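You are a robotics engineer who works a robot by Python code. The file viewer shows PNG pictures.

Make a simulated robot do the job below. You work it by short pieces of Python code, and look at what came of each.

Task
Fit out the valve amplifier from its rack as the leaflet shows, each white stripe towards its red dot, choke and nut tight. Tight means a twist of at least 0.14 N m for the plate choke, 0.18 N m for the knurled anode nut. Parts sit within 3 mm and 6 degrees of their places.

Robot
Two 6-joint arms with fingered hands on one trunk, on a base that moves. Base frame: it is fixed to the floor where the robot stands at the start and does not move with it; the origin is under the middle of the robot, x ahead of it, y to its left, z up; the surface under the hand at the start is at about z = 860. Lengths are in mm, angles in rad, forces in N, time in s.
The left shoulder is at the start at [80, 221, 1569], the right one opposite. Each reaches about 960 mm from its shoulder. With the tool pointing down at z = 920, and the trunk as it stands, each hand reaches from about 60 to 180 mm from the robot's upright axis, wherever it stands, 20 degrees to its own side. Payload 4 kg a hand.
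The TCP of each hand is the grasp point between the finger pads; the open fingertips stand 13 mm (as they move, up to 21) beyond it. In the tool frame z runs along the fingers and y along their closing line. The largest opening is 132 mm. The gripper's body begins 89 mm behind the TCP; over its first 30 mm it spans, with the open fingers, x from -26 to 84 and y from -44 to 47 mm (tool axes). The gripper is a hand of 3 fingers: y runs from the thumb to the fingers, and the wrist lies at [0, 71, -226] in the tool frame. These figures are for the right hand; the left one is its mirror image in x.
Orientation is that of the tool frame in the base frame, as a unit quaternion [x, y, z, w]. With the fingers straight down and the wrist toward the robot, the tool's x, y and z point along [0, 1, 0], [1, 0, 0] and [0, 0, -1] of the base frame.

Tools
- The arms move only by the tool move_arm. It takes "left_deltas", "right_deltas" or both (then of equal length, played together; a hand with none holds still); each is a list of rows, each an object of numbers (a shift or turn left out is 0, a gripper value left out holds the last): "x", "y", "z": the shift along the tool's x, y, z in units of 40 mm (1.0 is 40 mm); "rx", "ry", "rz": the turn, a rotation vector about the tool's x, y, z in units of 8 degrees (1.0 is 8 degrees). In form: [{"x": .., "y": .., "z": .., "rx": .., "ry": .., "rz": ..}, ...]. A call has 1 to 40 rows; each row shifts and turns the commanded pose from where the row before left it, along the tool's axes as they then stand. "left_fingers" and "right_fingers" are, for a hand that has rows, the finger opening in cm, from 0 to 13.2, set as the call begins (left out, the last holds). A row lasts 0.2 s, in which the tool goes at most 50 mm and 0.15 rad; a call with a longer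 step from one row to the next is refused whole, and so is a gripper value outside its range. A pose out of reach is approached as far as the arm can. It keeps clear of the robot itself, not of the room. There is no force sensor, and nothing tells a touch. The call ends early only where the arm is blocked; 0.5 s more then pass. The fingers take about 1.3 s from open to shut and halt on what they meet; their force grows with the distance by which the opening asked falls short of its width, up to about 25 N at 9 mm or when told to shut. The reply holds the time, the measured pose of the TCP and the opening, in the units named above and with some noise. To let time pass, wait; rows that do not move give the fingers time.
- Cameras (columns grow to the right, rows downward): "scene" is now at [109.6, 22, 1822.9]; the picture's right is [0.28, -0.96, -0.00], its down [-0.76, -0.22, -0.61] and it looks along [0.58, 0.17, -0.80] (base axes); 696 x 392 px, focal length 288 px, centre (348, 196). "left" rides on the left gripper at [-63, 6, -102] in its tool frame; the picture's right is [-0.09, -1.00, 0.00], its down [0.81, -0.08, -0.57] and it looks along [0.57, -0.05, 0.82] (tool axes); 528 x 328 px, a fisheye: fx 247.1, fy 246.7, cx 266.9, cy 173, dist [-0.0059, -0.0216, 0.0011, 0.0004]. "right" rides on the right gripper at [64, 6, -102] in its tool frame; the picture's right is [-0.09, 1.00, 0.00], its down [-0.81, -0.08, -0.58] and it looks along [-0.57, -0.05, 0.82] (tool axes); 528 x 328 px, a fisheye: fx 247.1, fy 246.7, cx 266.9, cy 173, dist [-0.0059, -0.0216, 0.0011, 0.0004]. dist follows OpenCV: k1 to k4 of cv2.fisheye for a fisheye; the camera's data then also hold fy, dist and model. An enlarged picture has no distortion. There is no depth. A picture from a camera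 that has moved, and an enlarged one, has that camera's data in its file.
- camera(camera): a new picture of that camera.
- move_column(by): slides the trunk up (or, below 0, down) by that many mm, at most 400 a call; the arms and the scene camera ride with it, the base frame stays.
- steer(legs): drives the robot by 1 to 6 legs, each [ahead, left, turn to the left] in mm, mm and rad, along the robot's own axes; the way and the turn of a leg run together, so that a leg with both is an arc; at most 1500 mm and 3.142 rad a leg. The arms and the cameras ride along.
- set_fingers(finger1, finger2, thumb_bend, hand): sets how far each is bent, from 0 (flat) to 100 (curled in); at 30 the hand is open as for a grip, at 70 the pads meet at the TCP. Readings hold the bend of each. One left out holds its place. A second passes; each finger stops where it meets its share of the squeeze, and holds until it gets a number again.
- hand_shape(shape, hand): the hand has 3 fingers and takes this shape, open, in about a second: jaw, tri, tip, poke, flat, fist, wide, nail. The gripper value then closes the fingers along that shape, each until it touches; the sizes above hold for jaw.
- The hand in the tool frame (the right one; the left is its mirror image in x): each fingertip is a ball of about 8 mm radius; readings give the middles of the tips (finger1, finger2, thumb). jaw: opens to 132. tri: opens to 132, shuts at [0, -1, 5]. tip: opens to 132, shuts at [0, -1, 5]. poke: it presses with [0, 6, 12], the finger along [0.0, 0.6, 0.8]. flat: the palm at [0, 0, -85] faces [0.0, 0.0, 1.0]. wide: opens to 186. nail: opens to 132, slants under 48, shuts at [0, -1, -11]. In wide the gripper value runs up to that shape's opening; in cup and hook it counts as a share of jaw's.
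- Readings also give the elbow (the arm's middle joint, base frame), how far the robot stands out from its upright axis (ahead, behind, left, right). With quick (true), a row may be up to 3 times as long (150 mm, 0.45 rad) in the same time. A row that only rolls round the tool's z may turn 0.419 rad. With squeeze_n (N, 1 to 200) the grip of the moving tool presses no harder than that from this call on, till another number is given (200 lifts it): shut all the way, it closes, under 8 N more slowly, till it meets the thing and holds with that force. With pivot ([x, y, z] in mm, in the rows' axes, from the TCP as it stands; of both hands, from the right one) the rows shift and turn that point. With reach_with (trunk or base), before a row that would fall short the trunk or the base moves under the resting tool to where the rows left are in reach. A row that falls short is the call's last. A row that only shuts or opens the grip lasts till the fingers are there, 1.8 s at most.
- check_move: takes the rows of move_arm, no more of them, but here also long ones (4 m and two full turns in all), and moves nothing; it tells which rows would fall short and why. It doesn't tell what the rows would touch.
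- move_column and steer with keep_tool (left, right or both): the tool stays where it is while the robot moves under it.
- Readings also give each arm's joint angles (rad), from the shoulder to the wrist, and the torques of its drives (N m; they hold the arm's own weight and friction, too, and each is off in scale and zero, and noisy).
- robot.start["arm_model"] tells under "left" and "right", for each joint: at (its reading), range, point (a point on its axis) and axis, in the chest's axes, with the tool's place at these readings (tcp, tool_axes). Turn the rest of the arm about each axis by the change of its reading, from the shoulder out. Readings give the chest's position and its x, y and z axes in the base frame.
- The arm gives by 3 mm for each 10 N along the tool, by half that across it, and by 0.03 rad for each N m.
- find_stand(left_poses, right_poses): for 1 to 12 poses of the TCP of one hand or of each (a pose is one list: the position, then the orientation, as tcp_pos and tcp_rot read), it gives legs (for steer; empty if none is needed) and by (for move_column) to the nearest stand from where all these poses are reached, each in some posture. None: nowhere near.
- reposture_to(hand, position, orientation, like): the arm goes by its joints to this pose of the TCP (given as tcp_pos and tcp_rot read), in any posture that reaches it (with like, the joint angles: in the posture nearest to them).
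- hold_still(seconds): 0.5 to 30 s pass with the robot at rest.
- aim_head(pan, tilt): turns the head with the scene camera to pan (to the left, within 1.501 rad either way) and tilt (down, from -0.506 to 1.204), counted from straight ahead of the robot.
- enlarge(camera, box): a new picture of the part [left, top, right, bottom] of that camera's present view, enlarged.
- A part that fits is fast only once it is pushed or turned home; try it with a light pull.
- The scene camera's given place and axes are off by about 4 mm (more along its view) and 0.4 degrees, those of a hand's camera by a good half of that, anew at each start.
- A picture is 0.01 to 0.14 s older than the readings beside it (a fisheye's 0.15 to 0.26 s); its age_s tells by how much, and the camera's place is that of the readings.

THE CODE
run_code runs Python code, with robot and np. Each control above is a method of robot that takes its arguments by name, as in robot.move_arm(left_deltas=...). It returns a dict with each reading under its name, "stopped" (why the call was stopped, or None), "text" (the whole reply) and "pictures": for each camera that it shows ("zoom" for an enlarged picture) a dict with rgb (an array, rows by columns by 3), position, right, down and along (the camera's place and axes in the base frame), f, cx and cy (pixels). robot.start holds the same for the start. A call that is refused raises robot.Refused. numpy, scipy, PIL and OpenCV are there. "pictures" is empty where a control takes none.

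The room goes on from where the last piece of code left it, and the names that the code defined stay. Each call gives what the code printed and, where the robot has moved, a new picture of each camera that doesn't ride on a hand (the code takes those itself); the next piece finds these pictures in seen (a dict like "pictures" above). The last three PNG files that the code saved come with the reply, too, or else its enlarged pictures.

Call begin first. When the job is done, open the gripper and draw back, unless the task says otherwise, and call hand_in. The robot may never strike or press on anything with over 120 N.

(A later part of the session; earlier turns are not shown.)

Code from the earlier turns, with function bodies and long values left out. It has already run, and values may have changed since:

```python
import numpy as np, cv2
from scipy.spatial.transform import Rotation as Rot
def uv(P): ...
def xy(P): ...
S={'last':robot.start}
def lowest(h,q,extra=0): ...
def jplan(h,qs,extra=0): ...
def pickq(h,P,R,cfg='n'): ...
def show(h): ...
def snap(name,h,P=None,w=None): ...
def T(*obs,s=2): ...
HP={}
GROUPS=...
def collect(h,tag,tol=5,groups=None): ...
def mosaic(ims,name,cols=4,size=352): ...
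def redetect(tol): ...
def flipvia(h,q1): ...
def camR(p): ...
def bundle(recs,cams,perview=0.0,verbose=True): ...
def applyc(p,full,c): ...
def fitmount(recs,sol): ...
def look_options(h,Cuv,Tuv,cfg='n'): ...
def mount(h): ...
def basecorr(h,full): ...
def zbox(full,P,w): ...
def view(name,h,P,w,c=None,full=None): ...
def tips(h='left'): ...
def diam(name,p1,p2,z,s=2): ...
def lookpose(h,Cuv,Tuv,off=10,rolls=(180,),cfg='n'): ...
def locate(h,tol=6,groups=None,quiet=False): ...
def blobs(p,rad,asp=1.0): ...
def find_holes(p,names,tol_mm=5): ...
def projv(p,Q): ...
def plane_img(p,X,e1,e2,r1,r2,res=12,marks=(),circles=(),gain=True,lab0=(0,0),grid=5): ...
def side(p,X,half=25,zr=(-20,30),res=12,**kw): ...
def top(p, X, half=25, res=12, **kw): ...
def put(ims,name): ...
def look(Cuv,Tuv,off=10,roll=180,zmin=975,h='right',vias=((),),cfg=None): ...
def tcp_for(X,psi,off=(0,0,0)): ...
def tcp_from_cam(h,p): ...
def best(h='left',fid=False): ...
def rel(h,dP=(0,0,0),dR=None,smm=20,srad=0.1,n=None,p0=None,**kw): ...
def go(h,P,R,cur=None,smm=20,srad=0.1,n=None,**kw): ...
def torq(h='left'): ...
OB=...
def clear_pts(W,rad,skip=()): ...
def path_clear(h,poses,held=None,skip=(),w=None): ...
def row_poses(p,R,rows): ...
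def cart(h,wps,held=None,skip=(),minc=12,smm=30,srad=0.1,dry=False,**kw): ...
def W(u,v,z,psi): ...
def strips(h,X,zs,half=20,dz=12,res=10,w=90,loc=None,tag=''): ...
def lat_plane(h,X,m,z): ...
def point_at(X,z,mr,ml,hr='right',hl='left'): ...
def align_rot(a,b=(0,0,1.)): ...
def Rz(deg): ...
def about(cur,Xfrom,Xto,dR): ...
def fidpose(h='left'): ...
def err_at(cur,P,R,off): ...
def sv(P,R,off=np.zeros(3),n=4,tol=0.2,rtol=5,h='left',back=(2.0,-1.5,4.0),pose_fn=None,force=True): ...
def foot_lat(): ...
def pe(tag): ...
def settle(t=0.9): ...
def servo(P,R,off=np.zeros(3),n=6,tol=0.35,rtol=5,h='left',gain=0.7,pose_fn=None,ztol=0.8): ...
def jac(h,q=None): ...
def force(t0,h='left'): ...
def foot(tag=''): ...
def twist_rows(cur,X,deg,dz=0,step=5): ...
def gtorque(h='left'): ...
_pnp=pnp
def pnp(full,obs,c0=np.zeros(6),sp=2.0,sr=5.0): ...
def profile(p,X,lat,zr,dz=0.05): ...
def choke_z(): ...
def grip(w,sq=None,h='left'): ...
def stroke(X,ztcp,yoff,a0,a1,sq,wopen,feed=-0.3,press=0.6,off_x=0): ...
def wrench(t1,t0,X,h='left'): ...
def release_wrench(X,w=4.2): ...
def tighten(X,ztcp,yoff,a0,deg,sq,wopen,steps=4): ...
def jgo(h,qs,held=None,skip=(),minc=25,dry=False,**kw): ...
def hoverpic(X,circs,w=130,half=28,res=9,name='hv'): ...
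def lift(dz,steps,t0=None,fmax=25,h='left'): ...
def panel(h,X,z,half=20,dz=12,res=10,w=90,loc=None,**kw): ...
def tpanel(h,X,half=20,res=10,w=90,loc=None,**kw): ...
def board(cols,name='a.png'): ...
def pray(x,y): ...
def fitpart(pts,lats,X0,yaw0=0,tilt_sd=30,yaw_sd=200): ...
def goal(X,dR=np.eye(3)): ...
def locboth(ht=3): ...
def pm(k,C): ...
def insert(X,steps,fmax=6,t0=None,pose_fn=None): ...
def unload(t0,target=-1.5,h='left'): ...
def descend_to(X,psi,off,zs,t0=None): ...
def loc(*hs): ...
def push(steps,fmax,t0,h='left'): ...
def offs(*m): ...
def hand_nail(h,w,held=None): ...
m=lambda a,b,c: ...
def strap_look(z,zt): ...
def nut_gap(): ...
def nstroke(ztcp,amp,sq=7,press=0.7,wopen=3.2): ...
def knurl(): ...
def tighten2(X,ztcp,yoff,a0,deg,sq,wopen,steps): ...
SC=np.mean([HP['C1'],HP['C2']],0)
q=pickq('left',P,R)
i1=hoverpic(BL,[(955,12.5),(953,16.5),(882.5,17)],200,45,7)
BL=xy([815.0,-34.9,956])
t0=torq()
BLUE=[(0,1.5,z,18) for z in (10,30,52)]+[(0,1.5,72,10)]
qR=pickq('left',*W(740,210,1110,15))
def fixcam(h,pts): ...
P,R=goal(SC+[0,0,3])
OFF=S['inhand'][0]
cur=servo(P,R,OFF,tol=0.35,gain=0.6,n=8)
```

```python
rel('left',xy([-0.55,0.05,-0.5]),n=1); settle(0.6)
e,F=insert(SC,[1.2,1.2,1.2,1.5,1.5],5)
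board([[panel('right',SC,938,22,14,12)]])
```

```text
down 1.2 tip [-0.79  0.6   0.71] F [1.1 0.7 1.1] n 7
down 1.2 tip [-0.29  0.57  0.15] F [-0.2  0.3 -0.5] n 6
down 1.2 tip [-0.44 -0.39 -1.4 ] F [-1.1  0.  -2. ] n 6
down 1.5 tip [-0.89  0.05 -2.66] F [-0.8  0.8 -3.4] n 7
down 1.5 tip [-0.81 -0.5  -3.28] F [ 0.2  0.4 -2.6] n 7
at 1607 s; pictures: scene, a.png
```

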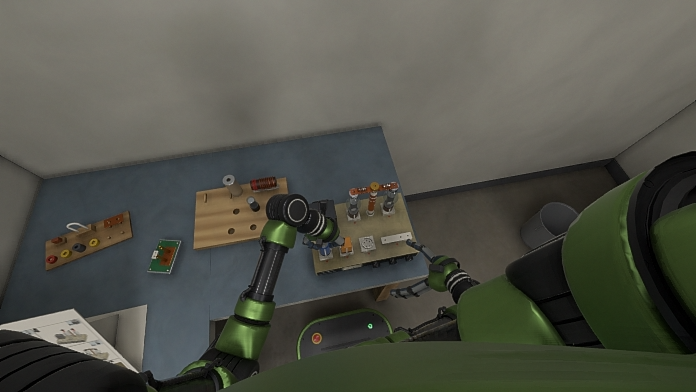

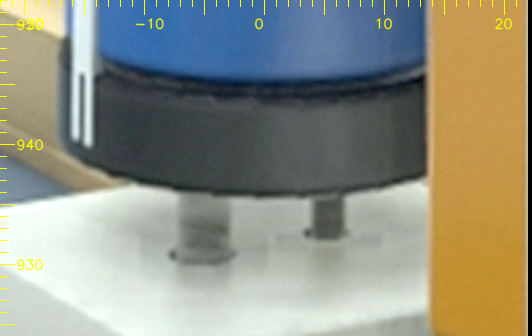

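```python
e,F=insert(SC,[2]*6+[1.5]*6,19,S['t0'])
board([[panel('right',SC,938,24,16,12,circles=[(SC,17.3)])]]); print(tips())
```

```text
down 2 tip [-0.77 -0.13 -5.68] F [-1.7  0.8 -6.5] n 7
down 2 tip [-0.95 -0.15 -6.81] F [-0.4  1.  -6.2] n 6
down 2 tip [-0.7  -0.39 -6.97] F [ 0.1  0.6 -8.3] n 6
down 2 tip [-1.1  -0.25 -8.37] F [ -0.4   0.9 -11. ] n 7
down 2 tip [ -1.23  -0.3  -10.75] F [ -0.8   0.7 -10.9] n 7
down 2 tip [ -0.98  -0.6  -12.24] F [ -0.7   1.4 -10.2] n 6
down 1.5 tip [ -0.77  -0.76 -12.36] F [  0.2   0.9 -12.3] n 6
down 1.5 tip [ -0.72  -0.8  -12.59] F [ -1.5   0.9 -14.3] n 6
down 1.5 tip [ -0.69  -0.8  -13.66] F [ -0.9   0.7 -16.5] n 6
down 1.5 tip [ -0.72  -0.79 -13.85] F [ -1.2   0.3 -18.1] n 6
down 1.5 tip [ -0.75  -0.96 -13.91] F [ -1.7   0.1 -22.5] n 6
[[-11.9  20.4   4.8]
 [ 11.9  20.6   3.7]
 [  0.  -20.3   1.7]]
at 1623 s; pictures: scene, a.png
```

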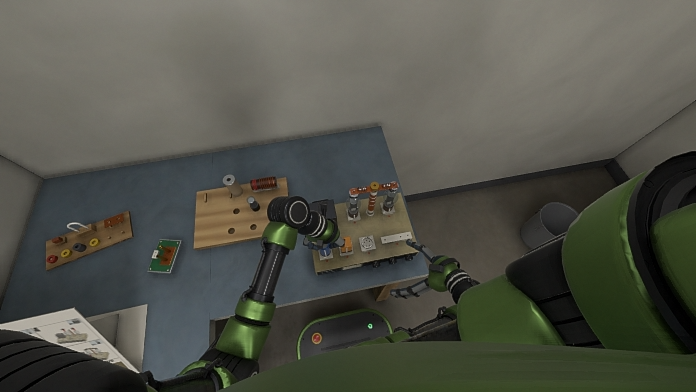

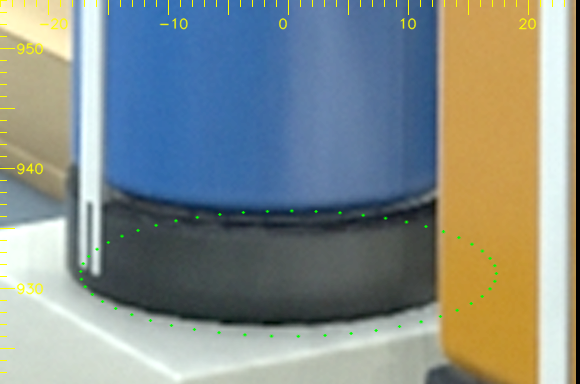

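```python
unload(S['t0']); grip(4.6); settle(0.6); rel('left',(0,0,50),smm=8)
OB['BLUE']=('c',666.5,186.7,17.5,1006); S['covered']={'A','B','R','C'}
SS=xy([np.mean([uv(HP[k])[0] for k in GROUPS['S']]),186.7,931.5]); print(uv(SS),[np.round(np.linalg.norm(HP[k]-SS),2) for k in GROUPS['S']])
SM=xy([884.4,-34.7,962]); P,R=tcp_for([SM[0],SM[1],1090],150,(0,1.7,0)); q=pickq('left',P,R)
cart('left',[W(740,210,1110,15)],minc=15)
jgo('left',[[-0.15,0.1,0,2.05,0.3,-1.75,1.0],[-0.05,0.15,0,2.0,-0.2,-1.75,-0.6],q],minc=25)
grip(4.2); cart('left',[tcp_for([SM[0],SM[1],995],150,(0,1.7,0))],minc=8,smm=15); settle(); show('left')
i1=hoverpic(SM,[(962,6),(945,10.8),(907,14.5),(882.5,14.5)],200,40,7); put([i1],'a.png')
a=[a for a in lookpose('right',(310,340,1060),(520,186,940),5,(180,)) if a[3][5]>0][0]; print(a[3])
jgo('right',[a[3]],minc=20); settle(); loc('right'); print(S['n_right'])
board([[panel('right',SC,940,24,16,12,circles=[(SC,17.3)])],[panel('right',SS,940,28,16,12,marks=[HP[k] for k in GROUPS['S']])]],'b.png')
```

```text
unloaded [-0.2  2.  -1.4]
[530.49 186.7  931.5 ] [np.float64(9.39), np.float64(9.47), np.float64(9.47), np.float64(9.3), np.float64(9.34)]
rows 6 clear (30.892035629703358, 'BLUE', 0) margin 0.25 q [-0.27 -0.27  0.    2.32  0.59 -1.63  2.27]
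jgo rows 39 clear (90.16589585747312, 'BLUE', 0)
rows 7 clear (16.87907306601603, 'small', 6) margin 0.46 q [-0.11  0.26  0.    1.38 -0.65 -1.37 -1.94]
left uv [884.6  -34.89 995.6 ] psi 149.78 z [-0.15  0.06] w 40.3 q [-0.12  0.24  0.    1.42 -0.64 -1.38 -1.95]
[ 1.02 -0.71  0.    2.15 -2.22  1.06 -0.56]
jgo rows 3 clear (62.745903901306434, 'sockets', 1)
Traceback (most recent call last):
  File "code136", line 11, in <module>
    jgo('right',[a[3]],minc=20); settle(); loc('right'); print(S['n_right'])
    ~~~^^^^^^^^^^^^^^^^^^^^^^^^
  File "code62", line 13, in jgo
    chk(h,rows[i:i+40]); r=send(h,rows[i:i+40],**kw)
    ~~~^^^^^^^^^^^^^^^^
  File "code20", line 14, in chk
    if 'every row' not in t: raise RuntimeError(t)
                             ^^^^^^^^^^^^^^^^^^^^^
RuntimeError: right hand would fall short: row 2, 3 (row 2: the arm would meet the robot's body; short by 11.0 mm and 0.035 rad; no clear posture reaches the last pose from here; it does with the base 71.0 mm ahead and 71.0 to the left; it does with the tool turned by [0.07, -0.227, 0.122] rad about the base axes; with reach_with the robot looks for a place from which the rows are in reach)
right fingertips at the last pose, as now bent (base frame): [[366.0, 409.0, 997.0], [385.0, 402.0, 1011.0], [320.0, 268.0, 1014.0]]
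at 1645 s; pictures: scene, a.png
```

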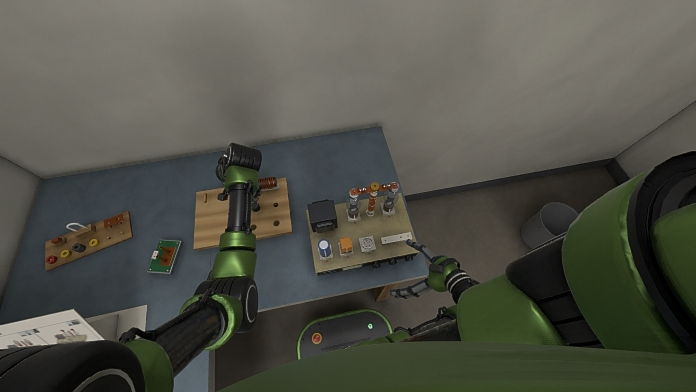

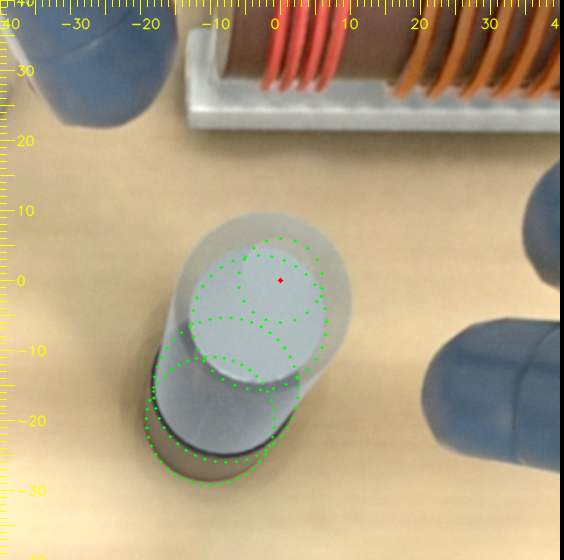

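```python
done=False
for C_ in ((285,340,1060),(270,320,1060),(255,300,1060),(240,280,1060)):
    a=[a for a in lookpose('right',C_,(520,186,940),5,(180,)) if a[3][5]>0][0]
    try: jgo('right',[a[3]],minc=20); done=True; print(C_); break
    except RuntimeError as e: print('no',C_)
settle(); loc('right'); print(S['n_right'])
board([[panel('right',SC,940,24,16,12,circles=[(SC,17.3)])],[panel('right',SS,940,28,16,12,marks=[HP[k] for k in GROUPS['S']])]],'b.png')
SM=xy([884.7,-35.6,962]); cur=descend_to(SM,150,(0,1.7,0),[980]); t0=torq()
P,R=tcp_for([SM[0],SM[1],946],150,(0,1.7,0)); go('left',P,R,cur,smm=4); settle(); print(np.round(force(t0),1),uv(best()[0]),uv(P))
i1=hoverpic(SM,[(945,10.8),(907,14.5)],260,45,6); put([i1],'a.png')
```

```text
jgo rows 3 clear (67.43486621059286, 'sockets', 1)
(285, 340, 1060)
4
at [886.19 -36.59 980.26] part in tool [-0.12  1.78  0.  ] [-0.31 14.29  0.07  6.87 -0.34  0.22 -0.11]
[ 0.4 -0.4 -0. ] [886.03 -37.27 945.29] [886.17 -36.45 946.  ]
at 1652 s; pictures: scene, b.png, a.png
```

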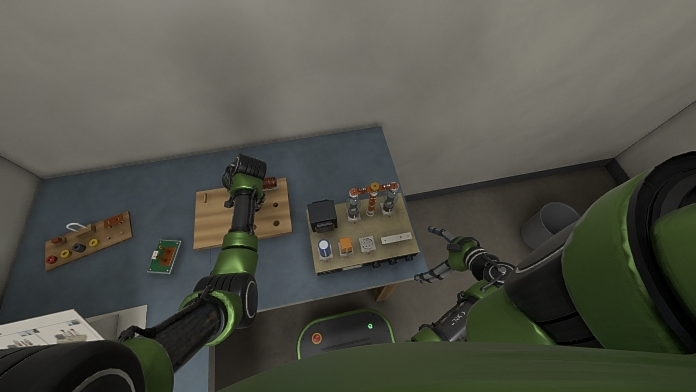

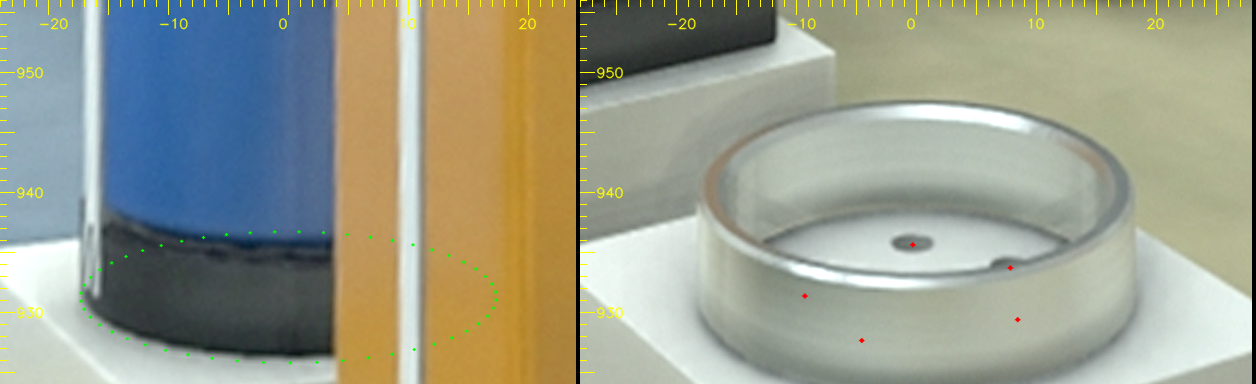

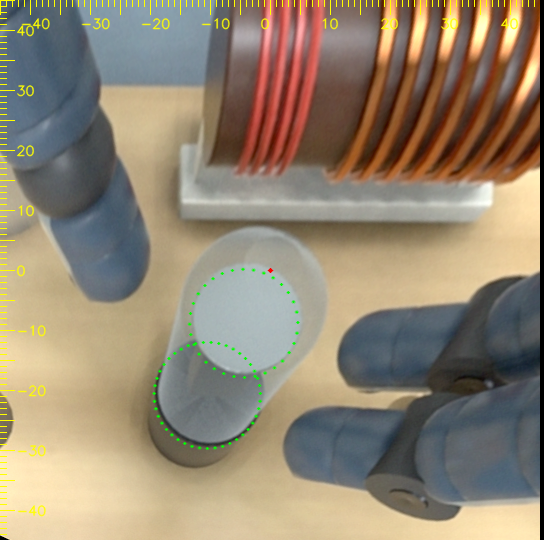

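```python
grip(0,20); settle(); print(tips(),np.round(force(t0),1))
assert lift(0,[3,8,12,30],t0); del OB['small']
SMALL=[(0,1.7,z,15) for z in (5,25,50)]+[(0,1.7,68,12)]
cart('left',[W(886,-36,1130,150)],SMALL,minc=5,smm=20)
qR=pickq('left',*W(680,230,1125,5))
jgo('left',[[-0.05,0.15,0,2.05,-0.2,-1.75,-0.6],[-0.15,0.05,0,2.1,0.3,-1.75,1.0],qR],SMALL,minc=25)
cart('left',[W(545,215,1100,-25),tcp_for([SS[0],SS[1],1030],-30,(0,1.7,0))],SMALL,minc=3,smm=15); settle(); show('left')
loc('right','left','scene'); print(S['n_right'],S['n_left'],S['n_scene'])
board([[panel('right',SS,992,24,60,9,w=130)],[tpanel('left',SS+[0,0,97.5],30,9,w=200),panel('scene',SS,960,28,38,7,w=116)]])
```

```text
[[-12.7  17.5   4.7]
 [ 12.4  17.5   5.4]
 [  0.9 -17.7   3. ]] [ 0.8 -1.5 -2. ]
lift 3 F [ 0.3 -0.4  0.3] z 948.5 [ 17.5  17.5 -18.3]
lift 8 F [ 0.3 -0.8 -0.3] z 955.7 [ 17.5  17.5 -18.3]
lift 12 F [ 0.9 -1.  -1.1] z 968.0 [ 17.5  17.5 -19.1]
lift 30 F [ 0.4 -0.7 -1. ] z 998.5 [ 17.5  17.5 -19.1]
rows 7 clear (42.01739894975376, 'coil', 0) margin 0.34 q [-0.11  0.32  0.    1.7  -0.64 -1.67 -2.17]
jgo rows 38 clear (38.06559140751206, 'BLUE', 36)
rows 15 clear (9.000000000000227, 'ring', 14) margin 0.29 q [-0.72  0.14  0.    1.65  0.69 -1.61  1.86]
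left uv [ 532.2   187.88 1026.3 ] psi -29.65 z [0.36 0.04] w 19.7 q [-0.73  0.13  0.    1.66  0.68 -1.6   1.87]
3 3 3
at 1676 s; pictures: scene, a.png
```

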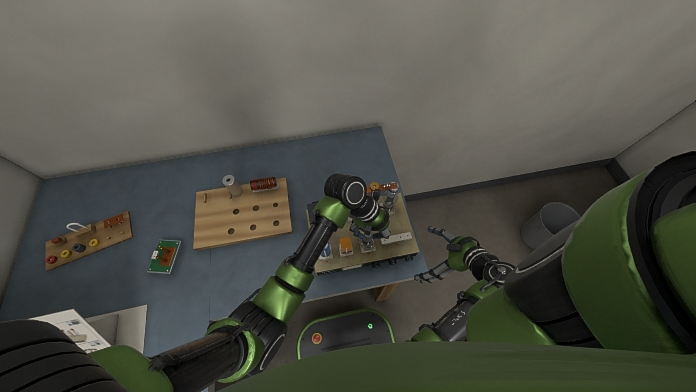

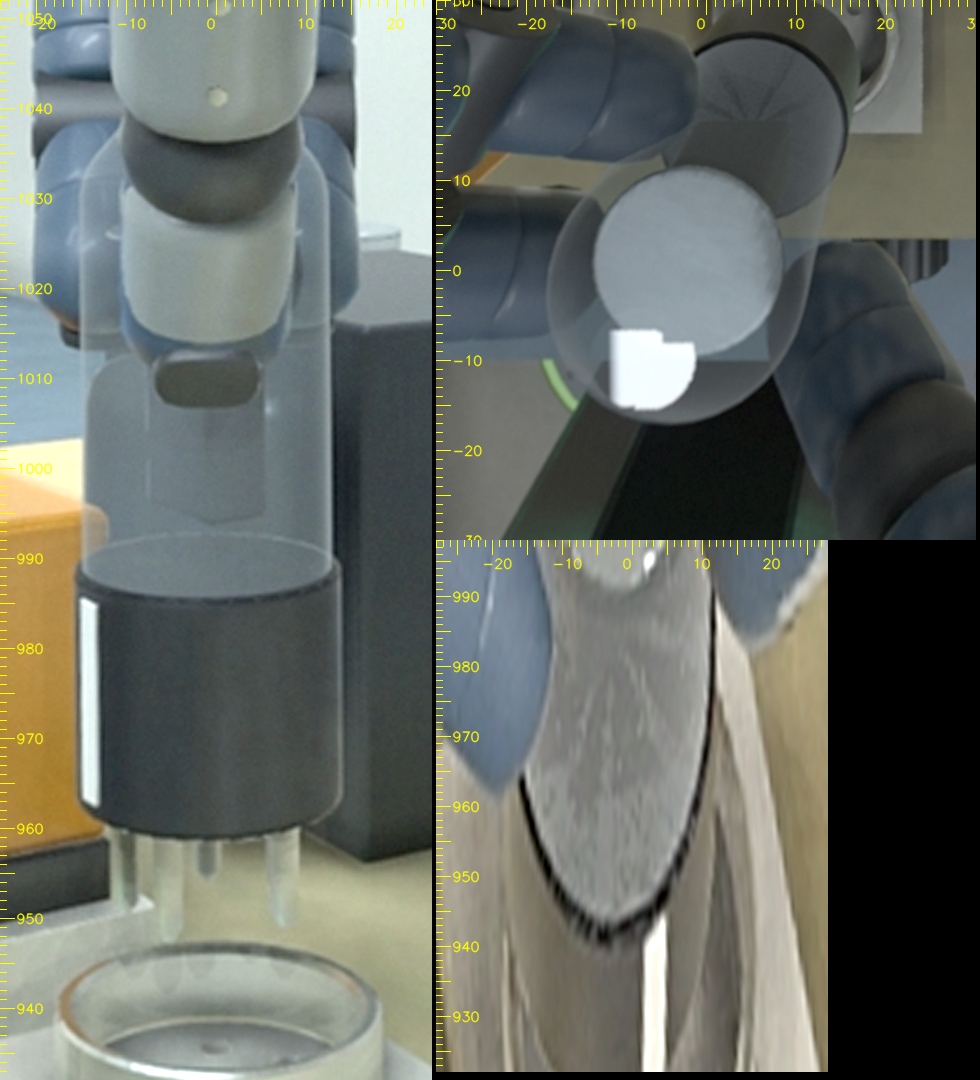

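```python
board([[panel('right',SS,950,22,24,14,marks=[HP[k] for k in GROUPS['S']]),panel('right',SS,1022,22,8,14)],[tpanel('left',SS+[0,0,56.5],22,11,w=120,circles=[(SS+[0,0,56.5],14.7)]),tpanel('left',SS+[0,0,94.5],18,11,w=130,circles=[(SS+[0,0,94.5],10.8)])],[tpanel('scene',SS+[0,0,56.5],30,8,w=116,circles=[(SS+[0,0,56.5],14.7),(SS+[0,0,9],18,(255,0,255))])]])
```

```text
at 1676 s; pictures: a.png
```

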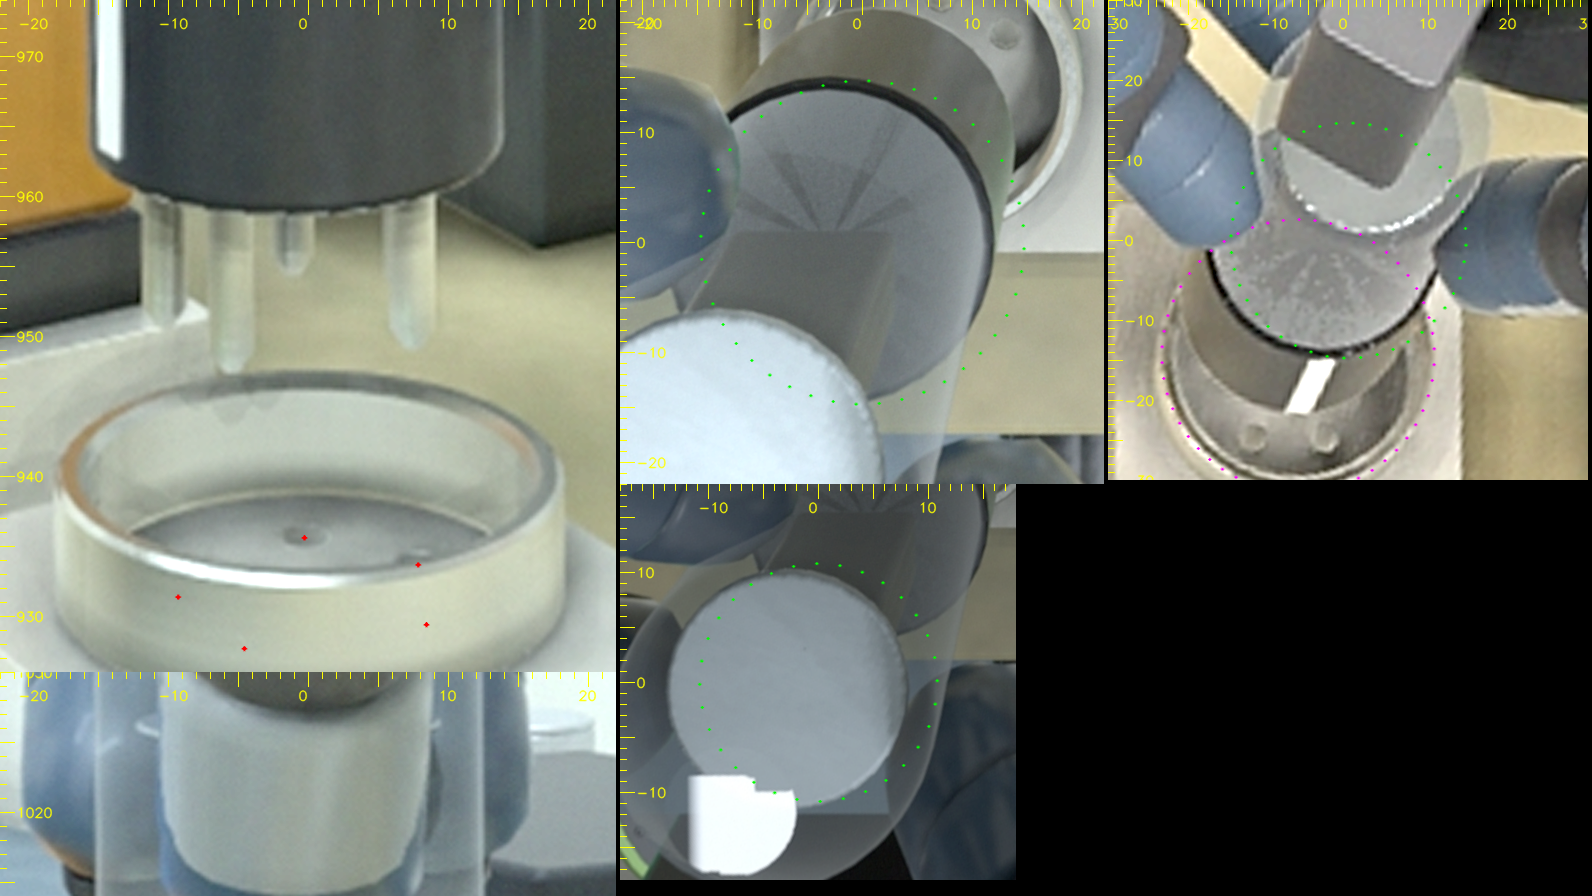

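```python
t,Q=fitpart([(pm('S4',SS),162,330),(pm('S5',SS),231,373),(pm('S2',SS),293,274),(pm('S3',SS),412,347),(m(0,0,37),832,240),(m(0,0,75),788,688)],[(16,296.5,100),(69,290.5,810),(37,1325.5,239.5)],SS+[0,0,20])
P,R=goal(SS+[0,0,12]); OFF=S['inhand'][0]; cur=servo(P,R,OFF,tol=0.35,gain=0.6,n=6)
P,R=goal(SS+[0,0,3]); cur=servo(P,R,OFF,tol=0.35,gain=0.6,n=6)
loc('right','left','scene'); print(S['n_right'],S['n_left'],S['n_scene'])
board([[panel('right',SS,944,22,16,12,marks=[HP[k] for k in GROUPS['S']])],[tpanel('left',SS+[0,0,15],22,9,w=120,circles=[(SS+[0,0,15],14.7),(SS+[0,0,9],18,(255,0,255))])],[tpanel('scene',SS+[0,0,15],24,8,w=116,circles=[(SS+[0,0,15],14.7),(SS+[0,0,9],18,(255,0,255))])]])
```

```text
part at [533.24 186.13 949.94] rot mrad [-11.25  -1.58  -4.18] sd [0.14 0.06 0.11 1.85 2.51 6.03] res [ 3.4  1.6 -0.5  1.4 -1.2  0.1 -0.8 -0.  -0.7 -2.1  0.4 -4.  -2.2 -2.5
  0.7]
in hand [-1.35  1.61 76.09]
  servo 6 n 3 err [-0.43 -0.39  0.25] rot [2.37 0.29 6.25]
  servo 3 n 3 err [-0.09  0.02  0.04] rot [ 0.36  0.26 -2.07]
3 3 2
at 1690 s; pictures: scene, a.png
```

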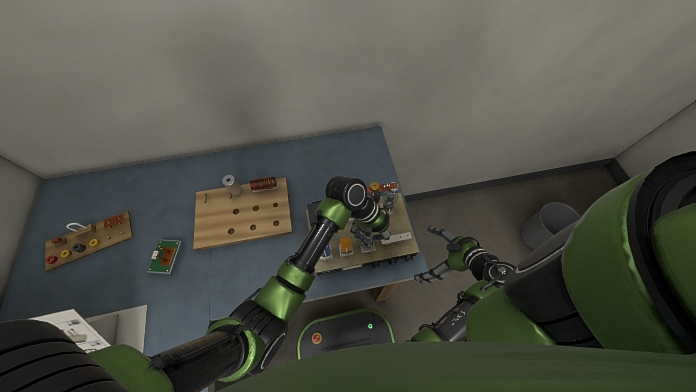

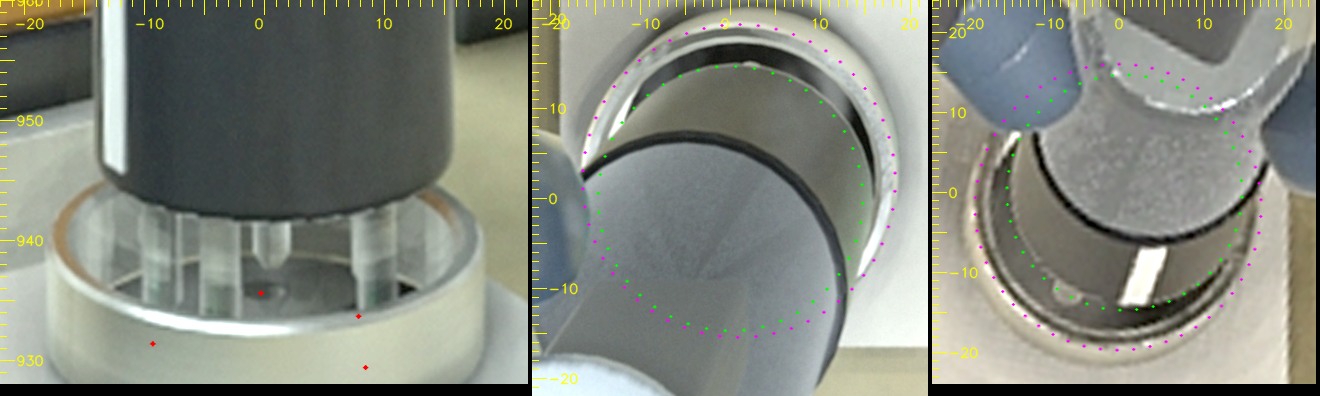

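```python
OFF=OFF+cur[1].T@xy([-0.5,-0.62,0]); P,R=about(cur,cur[0]+cur[1]@OFF,SS+[0,0,2],np.eye(3)); cur=servo(P,R,OFF,tol=0.3,gain=0.6,n=6,rtol=10)
loc('right'); a=panel('right',SS,942,22,14,12,marks=[HP[k] for k in GROUPS['S']])
e,F=insert(SS,[1.2,1.2,1.2,1.5,1.5],4)
loc('right'); board([[a],[panel('right',SS,942,22,14,12)]])
```

```text
servo 3 n 3 err [ 0.03 -0.07  0.12] rot [ 1.68  1.19 -0.72]
down 1.2 tip [-0.41  0.51  0.62] F [-0.8 -0.2 -0.4] n 3
down 1.2 tip [-0.95  0.44  0.1 ] F [-0.3 -0.2 -0.9] n 3
down 1.2 tip [-0.42 -0.13 -0.99] F [-0.6 -0.3 -1.3] n 3
down 1.5 tip [-0.43  0.69 -1.96] F [-1.6  0.7 -2.3] n 3
down 1.5 tip [-0.58  0.42 -2.85] F [-1.1  0.2 -2.9] n 3
at 1701 s; pictures: scene, a.png
```

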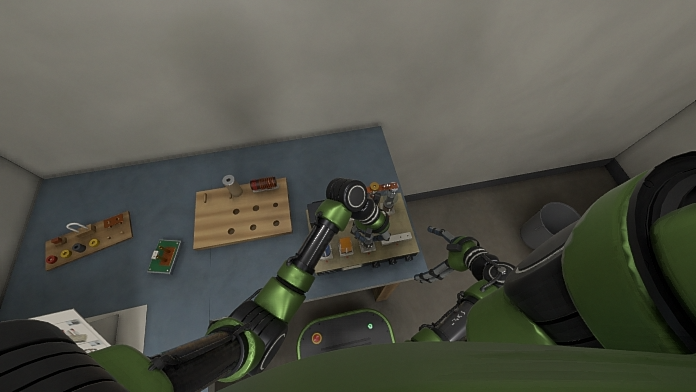

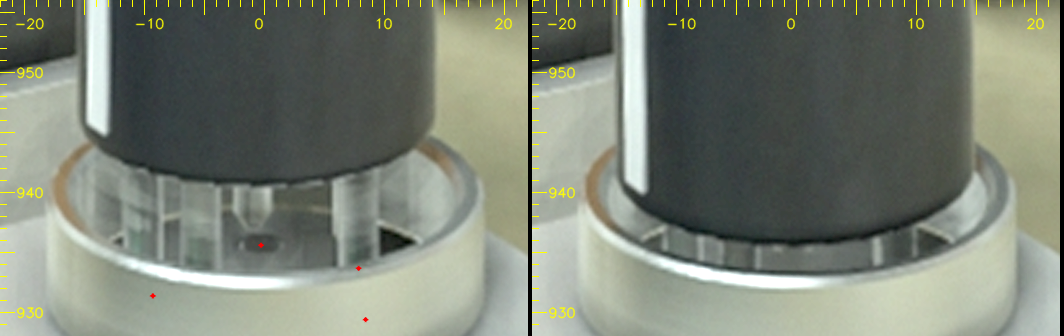

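```python
e,F=insert(SS,[2]*7+[1.5]*6,20,S['t0'])
loc('right'); board([[panel('right',SS,948,24,22,12,circles=[(SS+[0,0,25],14.7)])]]); print(tips())
```

```text
down 2 tip [-0.65  0.82 -4.33] F [-1.1  0.6 -5.1] n 3
down 2 tip [-0.66  0.91 -6.47] F [-1.3  0.5 -5.6] n 3
down 2 tip [-0.6   0.81 -7.77] F [-1.3  0.4 -7.9] n 3
down 2 tip [-0.4   0.66 -8.56] F [-0.8  0.5 -9.8] n 3
down 2 tip [-1.    0.33 -9.13] F [ -1.7   0.6 -13.1] n 3
down 2 tip [ -0.85   0.6  -10.09] F [ -0.5   1.3 -13.4] n 3
down 2 tip [ -1.06   0.81 -13.27] F [ -1.7   1.4 -11.8] n 3
down 1.5 tip [ -1.06  -0.19 -13.8 ] F [ -1.9   0.8 -14.6] n 3
down 1.5 tip [ -1.11  -0.36 -14.05] F [ -0.3   1.6 -15.3] n 3
down 1.5 tip [ -1.3   -0.55 -14.61] F [ -3.3   2.3 -18.2] n 3
down 1.5 tip [ -1.24  -0.76 -14.96] F [ -1.3   1.4 -18.5] n 3
down 1.5 tip [ -1.56   0.27 -16.9 ] F [ -1.6   1.8 -19.2] n 3
down 1.5 tip [ -1.64   0.31 -17.01] F [ -1.    2.1 -20.5] n 3
[[-11.9  16.6   4.1]
 [ 11.9  15.9   5.2]
 [  0.4 -14.2   1.8]]
at 1719 s; pictures: scene, a.png
```

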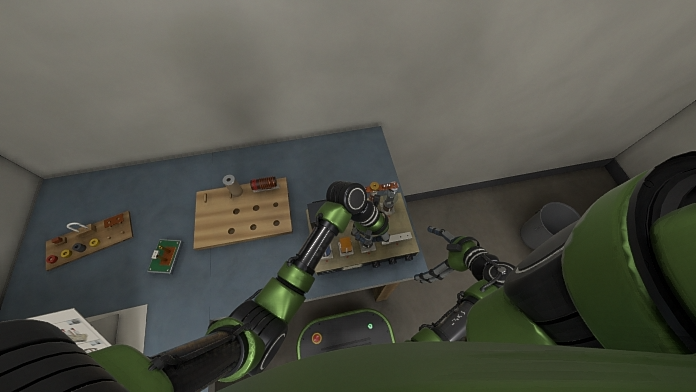

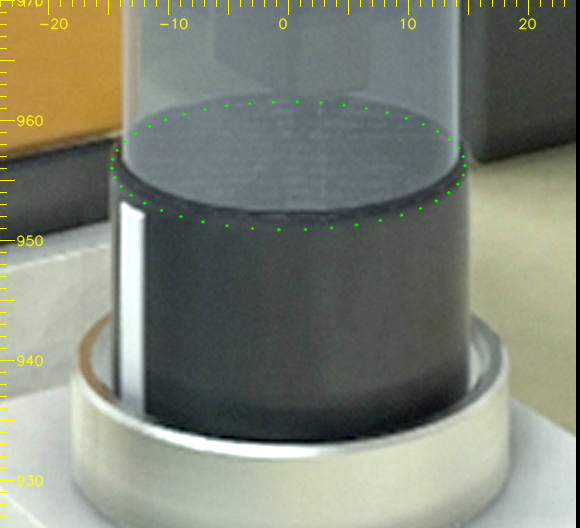

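```python
unload(S['t0']); grip(4.2); settle(0.6); rel('left',(0,0,55),smm=8); settle(0.5)
OB['SMALL']=('c',530.5,186.7,15,1012); S['covered']={'A','B','R','C','S'}
loc('right'); board([[panel('right',SS,975,26,45,7,w=130,circles=[(SS+[0,0,25.5],14.7)])]],'b.png')
CN=xy([948.5,-113.6,971.5])
cart('left',[W(560,210,1100,-10),W(720,200,1100,25),W(900,0,1090,55),tcp_for([CN[0],CN[1],1005],60,(0,1.3,0))],minc=12); grip(5.4); settle(); show('left')
i1=hoverpic(CN,[(971.5,20.3),(882.5,20.3)],220,45,7); put([i1],'a.png')
```

```text
unloaded [ 1.   2.3 -1.5]
rows 26 clear (13.908982176756883, 'can', 25) margin 0.28 q [ 0.19  0.45  0.    1.14  0.5  -1.08  2.3 ]
left uv [ 946.88 -115.79 1006.2 ] psi 59.87 z [ 0.28 -0.23] w 53.5 q [ 0.19  0.42  0.    1.19  0.49 -1.09  2.31]
at 1737 s; pictures: scene, b.png, a.png
```

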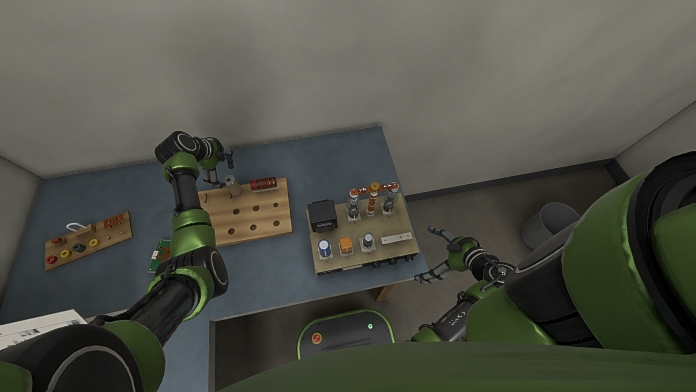

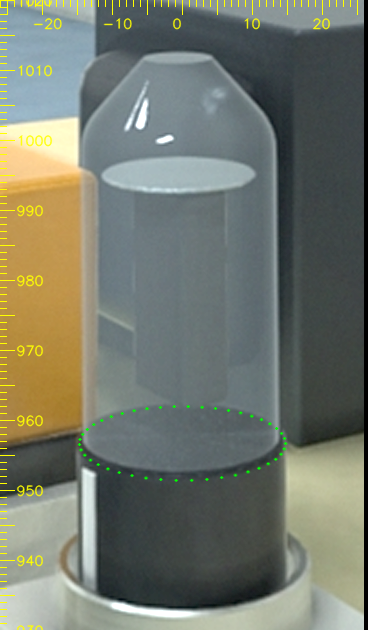

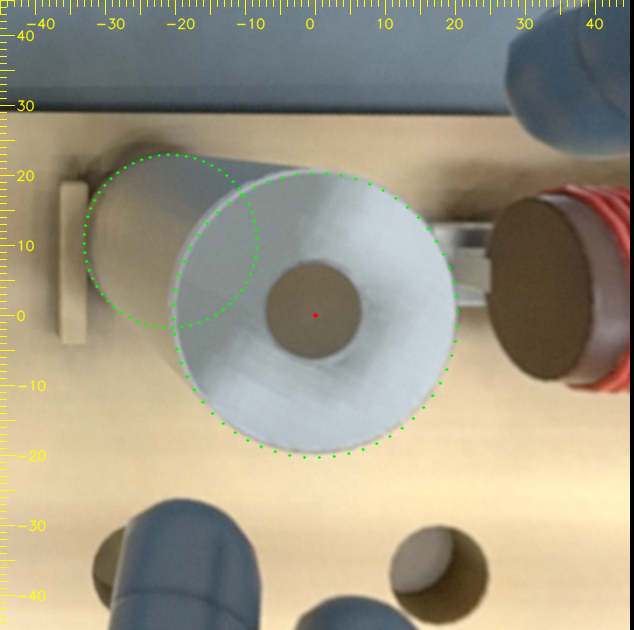

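```python
CN=xy([948.75,-114.4,971.5]); cur=descend_to(CN,60,(0,1.3,0),[992,989]); t0=torq()
P,R=tcp_for([CN[0],CN[1],962],60,(0,1.3,0)); go('left',P,R,cur,smm=4); settle(); print(np.round(force(t0),1),uv(best()[0]),uv(P))
grip(0,20); settle(); print(tips(),np.round(force(t0),1))
assert lift(0,[3,10,30],t0); del OB['can']
CAN=[(0,1.3,z,21) for z in (10,35,60)]+[(a,1.3+b,75,6) for a,b in((15,0),(-15,0),(0,15),(0,-15))]
cart('left',[W(948,-114,1060,60),W(880,40,1115,50),W(720,200,1125,22),W(600,200,1125,0),tcp_for([SS[0],SS[1],1105],-15,(0,1.3,0))],CAN,minc=8,smm=25); settle(); show('left')
loc('right','left','scene'); print(S['n_right'],S['n_left'],S['n_scene'])
board([[panel('right',SS,1060,30,65,7,w=160)],[tpanel('left',SS+[0,0,183],30,8,w=200,circles=[(SS+[0,0,183],20.3),(SS+[0,0,94],20.3)]),tpanel('scene',SS+[0,0,94],34,6,w=116,circles=[(SS+[0,0,94],20.3),(SS+[0,0,9],18,(255,0,255))])]])
```

```text
at [ 948.04 -116.55  992.25] part in tool [ 0.46  2.22 -0.01] [-0.13 18.08  0.07  6.65  0.33  0.37 -0.04]
at [ 946.78 -117.3   989.19] part in tool [-0.26  3.5  -0.01] [-0.14 17.83 -0.11  6.66  0.27  0.37 -0.04]
[-0.  -0.8 -0.2] [ 950.12 -113.1   961.68] [ 948.1  -115.53  962.  ]
[[-11.9  24.3   5.6]
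 [ 11.4  23.6   5.5]
 [  0.1 -24.4   4. ]] [ 0.  -0.4  0.4]
lift 3 F [0.7 0.  0.3] z 964.7 [ 24.3  23.6 -24.4]
lift 10 F [ 0.3 -0.8 -0.5] z 973.4 [ 24.3  23.6 -24.4]
lift 30 F [ 0.3 -1.  -0.4] z 1002.9 [ 24.3  23.6 -24.4]
rows 29 clear (11.999999999999773, 'SMALL', 28) margin 0.23 q [-0.74  0.14  0.    1.88  0.61 -1.63  2.21]
left uv [ 528.21  185.56 1106.  ] psi -15.05 z [0.45 0.15] w 33.1 q [-0.75  0.14  0.    1.88  0.6  -1.64  2.22]
3 3 3
at 1757 s; pictures: scene, a.png
```

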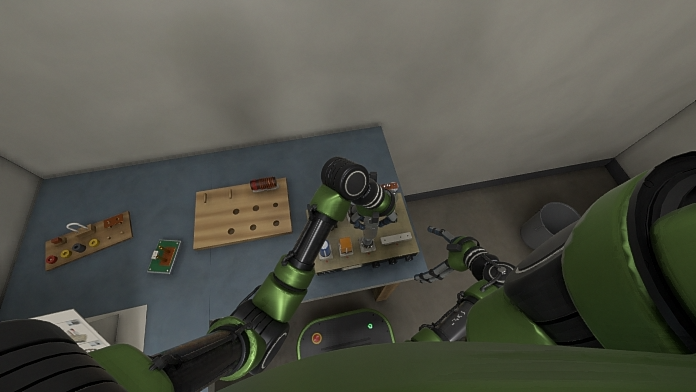

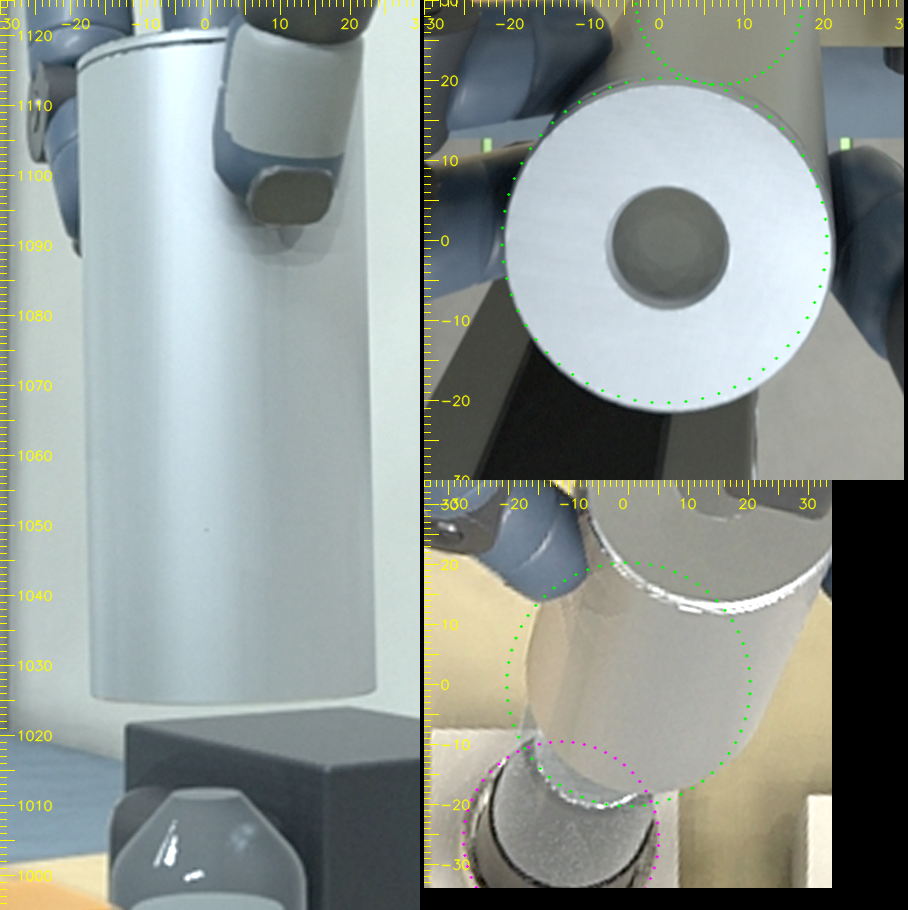

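```python
t,Q=fitpart([(m(0,0,0),233.5,690),(m(0,0,89),668.5,248),(m(0,0,0),648,675)],[(88,219,75)],SS+[0,0,95],yaw_sd=0.1)
P,R=goal(SS+[0,0,88]); OFF=S['inhand'][0]; cur=servo(P,R,OFF,tol=0.6,gain=0.6,n=4); t0=torq()
for z in (70,45,18):
    P,R=goal(SS+[0,0,z]); go('left',P,R,cur,smm=4); settle(); cur=fidpose(); print(uv(cur[0]+cur[1]@OFF-SS),np.round(force(t0),1),S['nobs'])
loc('right','left','scene'); print(S['n_right'],S['n_left'],S['n_scene'])
board([[panel('right',SS,945,28,20,10),panel('right',SS,1032,28,10,10)],[tpanel('left',SS+[0,0,18],28,8,w=130,circles=[(SS+[0,0,18],20.3),(SS+[0,0,9],18,(255,0,255))])],[tpanel('scene',SS+[0,0,18],32,7,w=116,circles=[(SS+[0,0,18],20.3),(SS+[0,0,0],18,(255,0,255))])]])
```

```text
part at [ 527.06  185.02 1026.81] rot mrad [-11.67  27.83  -0.  ] sd [0.08 0.08 0.17 1.64 1.24 0.1 ] res [-1.3  0.8 -0.4 -3.4  0.2  3.2 -1.8]
in hand [-1.52 -1.49 78.26]
  servo 4 n 3 err [ 0.98 -0.07  0.78] rot [ 2.42 -8.72 -7.06]
[ 0.26 -0.09 70.59] [-0.   0.3 -0.2] 3
[ 0.67 -0.83 45.21] [-0.1  0.7  0.1] 3
[ 0.82  1.15 17.78] [0.1 0.9 0.9] 3
3 3 3
at 1771 s; pictures: scene, a.png
```

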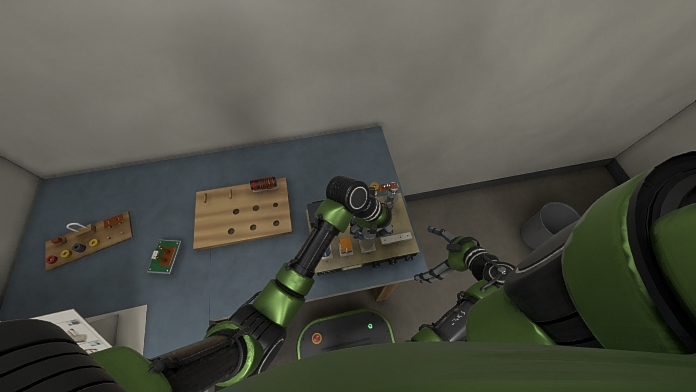

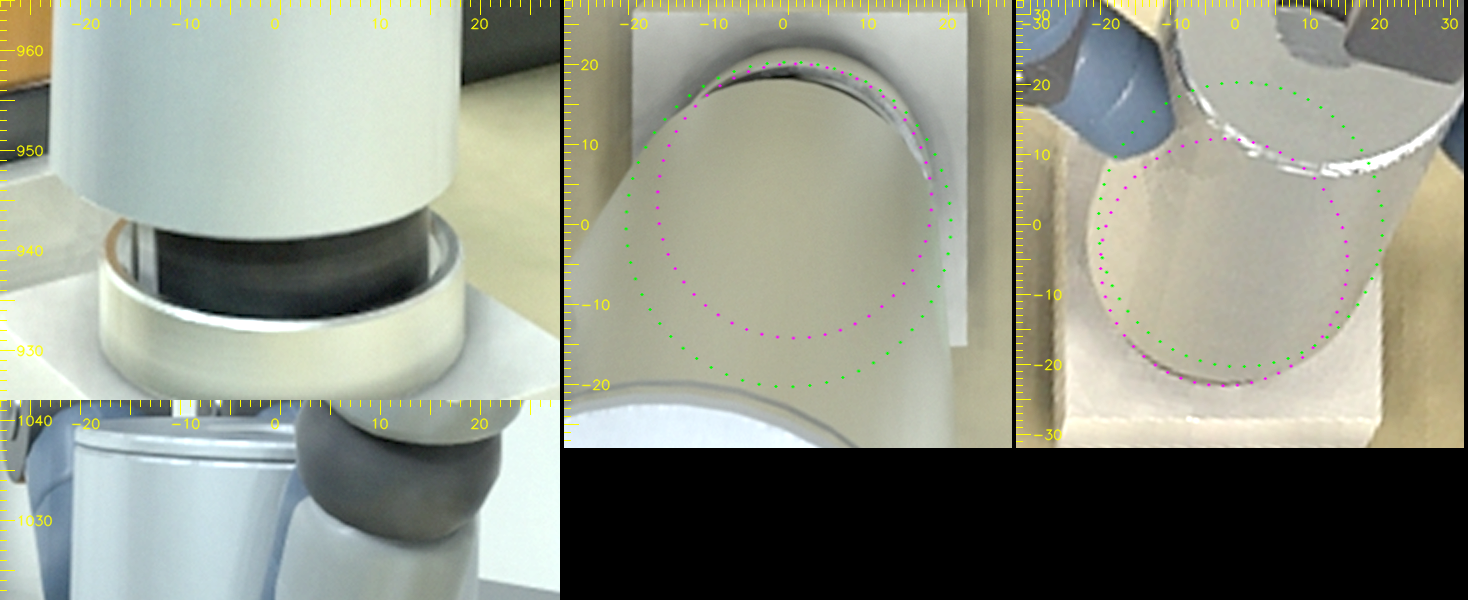

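```python
board([[panel('right',SS,945,28,16,10),panel('right',SS,1032,28,10,10)],[tpanel('left',SS+[0,0,107],26,10,w=200,circles=[(SS+[0,0,107],20.3)])]])
```

```text
at 1771 s; pictures: a.png
```

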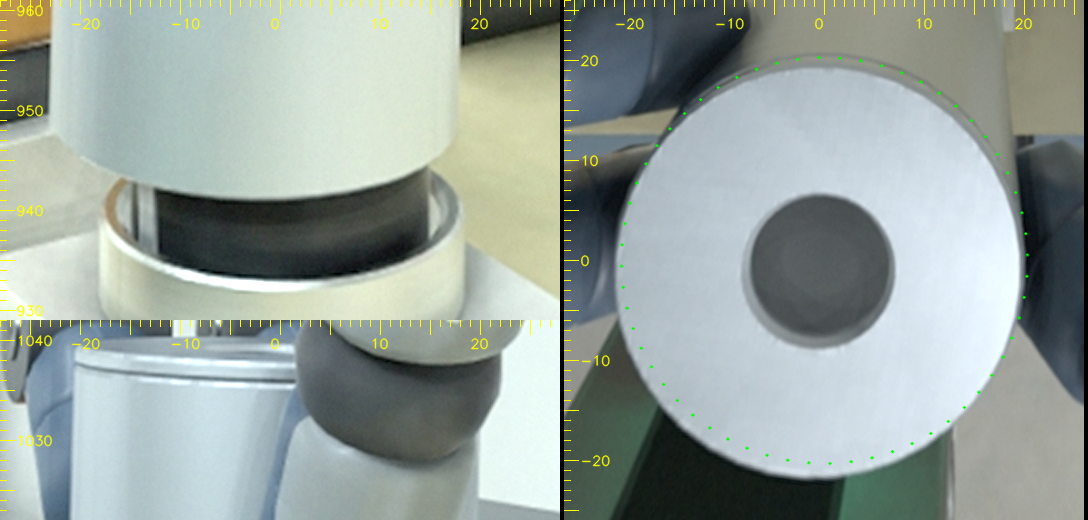

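```python
cur=tcp_from_cam('left',S['pos_left']); B=SS+xy([1.7,2.2,18.2]); Tp=SS+xy([0.35,0.6,107.5]); OFF=cur[1].T@(B-cur[0]); print(OFF)
P,R=about(cur,B,SS+[0,0,12],align_rot(Tp-B)); cur=servo(P,R,OFF,tol=0.35,gain=0.6,n=7,rtol=7)
loc('right','left','scene')
board([[panel('right',SS,942,28,16,10),panel('right',SS,1028,28,10,10)],[tpanel('left',SS+[0,0,12],28,8,w=130,circles=[(SS+[0,0,12],20.5)])],[tpanel('scene',SS+[0,0,12],32,7,w=116,circles=[(SS+[0,0,12],20.5)])]])
```

```text
[-0.26 -0.9  77.89]
  servo 2 n 3 err [-0.12 -0.2   0.18] rot [ 1.77 -3.57 -0.42]
at 1774 s; pictures: scene, a.png
```

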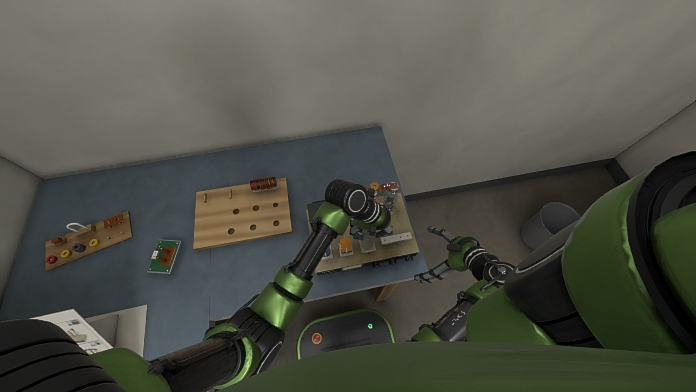

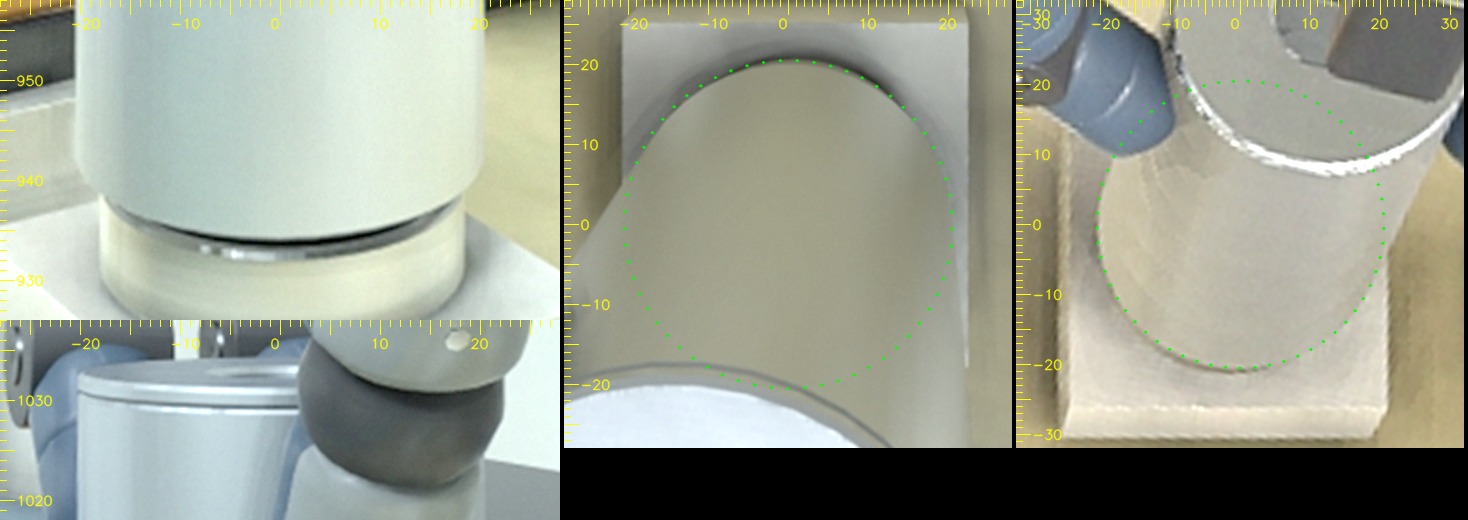

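```python
e,F=insert(SS,[1.2,1.2,1.2,1.5,1.5,1.5,1.5,1.5,1.5,1.5,1.5],6,t0)
loc('right'); board([[panel('right',SS,936,28,16,12,circles=[(SS,20.5)])]])
```

```text
down 1.2 tip [-0.24  0.06 10.13] F [0.4 1.  1.1] n 3
down 1.2 tip [-0.4  -0.09  9.69] F [-0.2  0.2 -0.9] n 3
down 1.2 tip [-0.08 -0.34  8.57] F [0.5 0.4 0.9] n 3
down 1.5 tip [0.47 0.43 6.37] F [0.4 1.1 0.8] n 3
down 1.5 tip [-0.05 -0.54  5.46] F [ 0.   1.  -0.6] n 3
down 1.5 tip [ 0.28 -0.86  4.48] F [ 0.2  0.9 -0.4] n 3
down 1.5 tip [-0.11 -0.87  3.16] F [0.4 0.7 0.3] n 3
down 1.5 tip [-0.21 -1.    1.56] F [ 0.2  0.9 -0.4] n 3
down 1.5 tip [-0.06  0.16  0.53] F [ 0.2 -0.2 -2.4] n 3
down 1.5 tip [-0.04  0.01  0.41] F [ 1.   0.2 -4.4] n 3
down 1.5 tip [-0.1  -0.05  0.29] F [ 1.   0.3 -6.7] n 3
at 1789 s; pictures: scene, a.png
```

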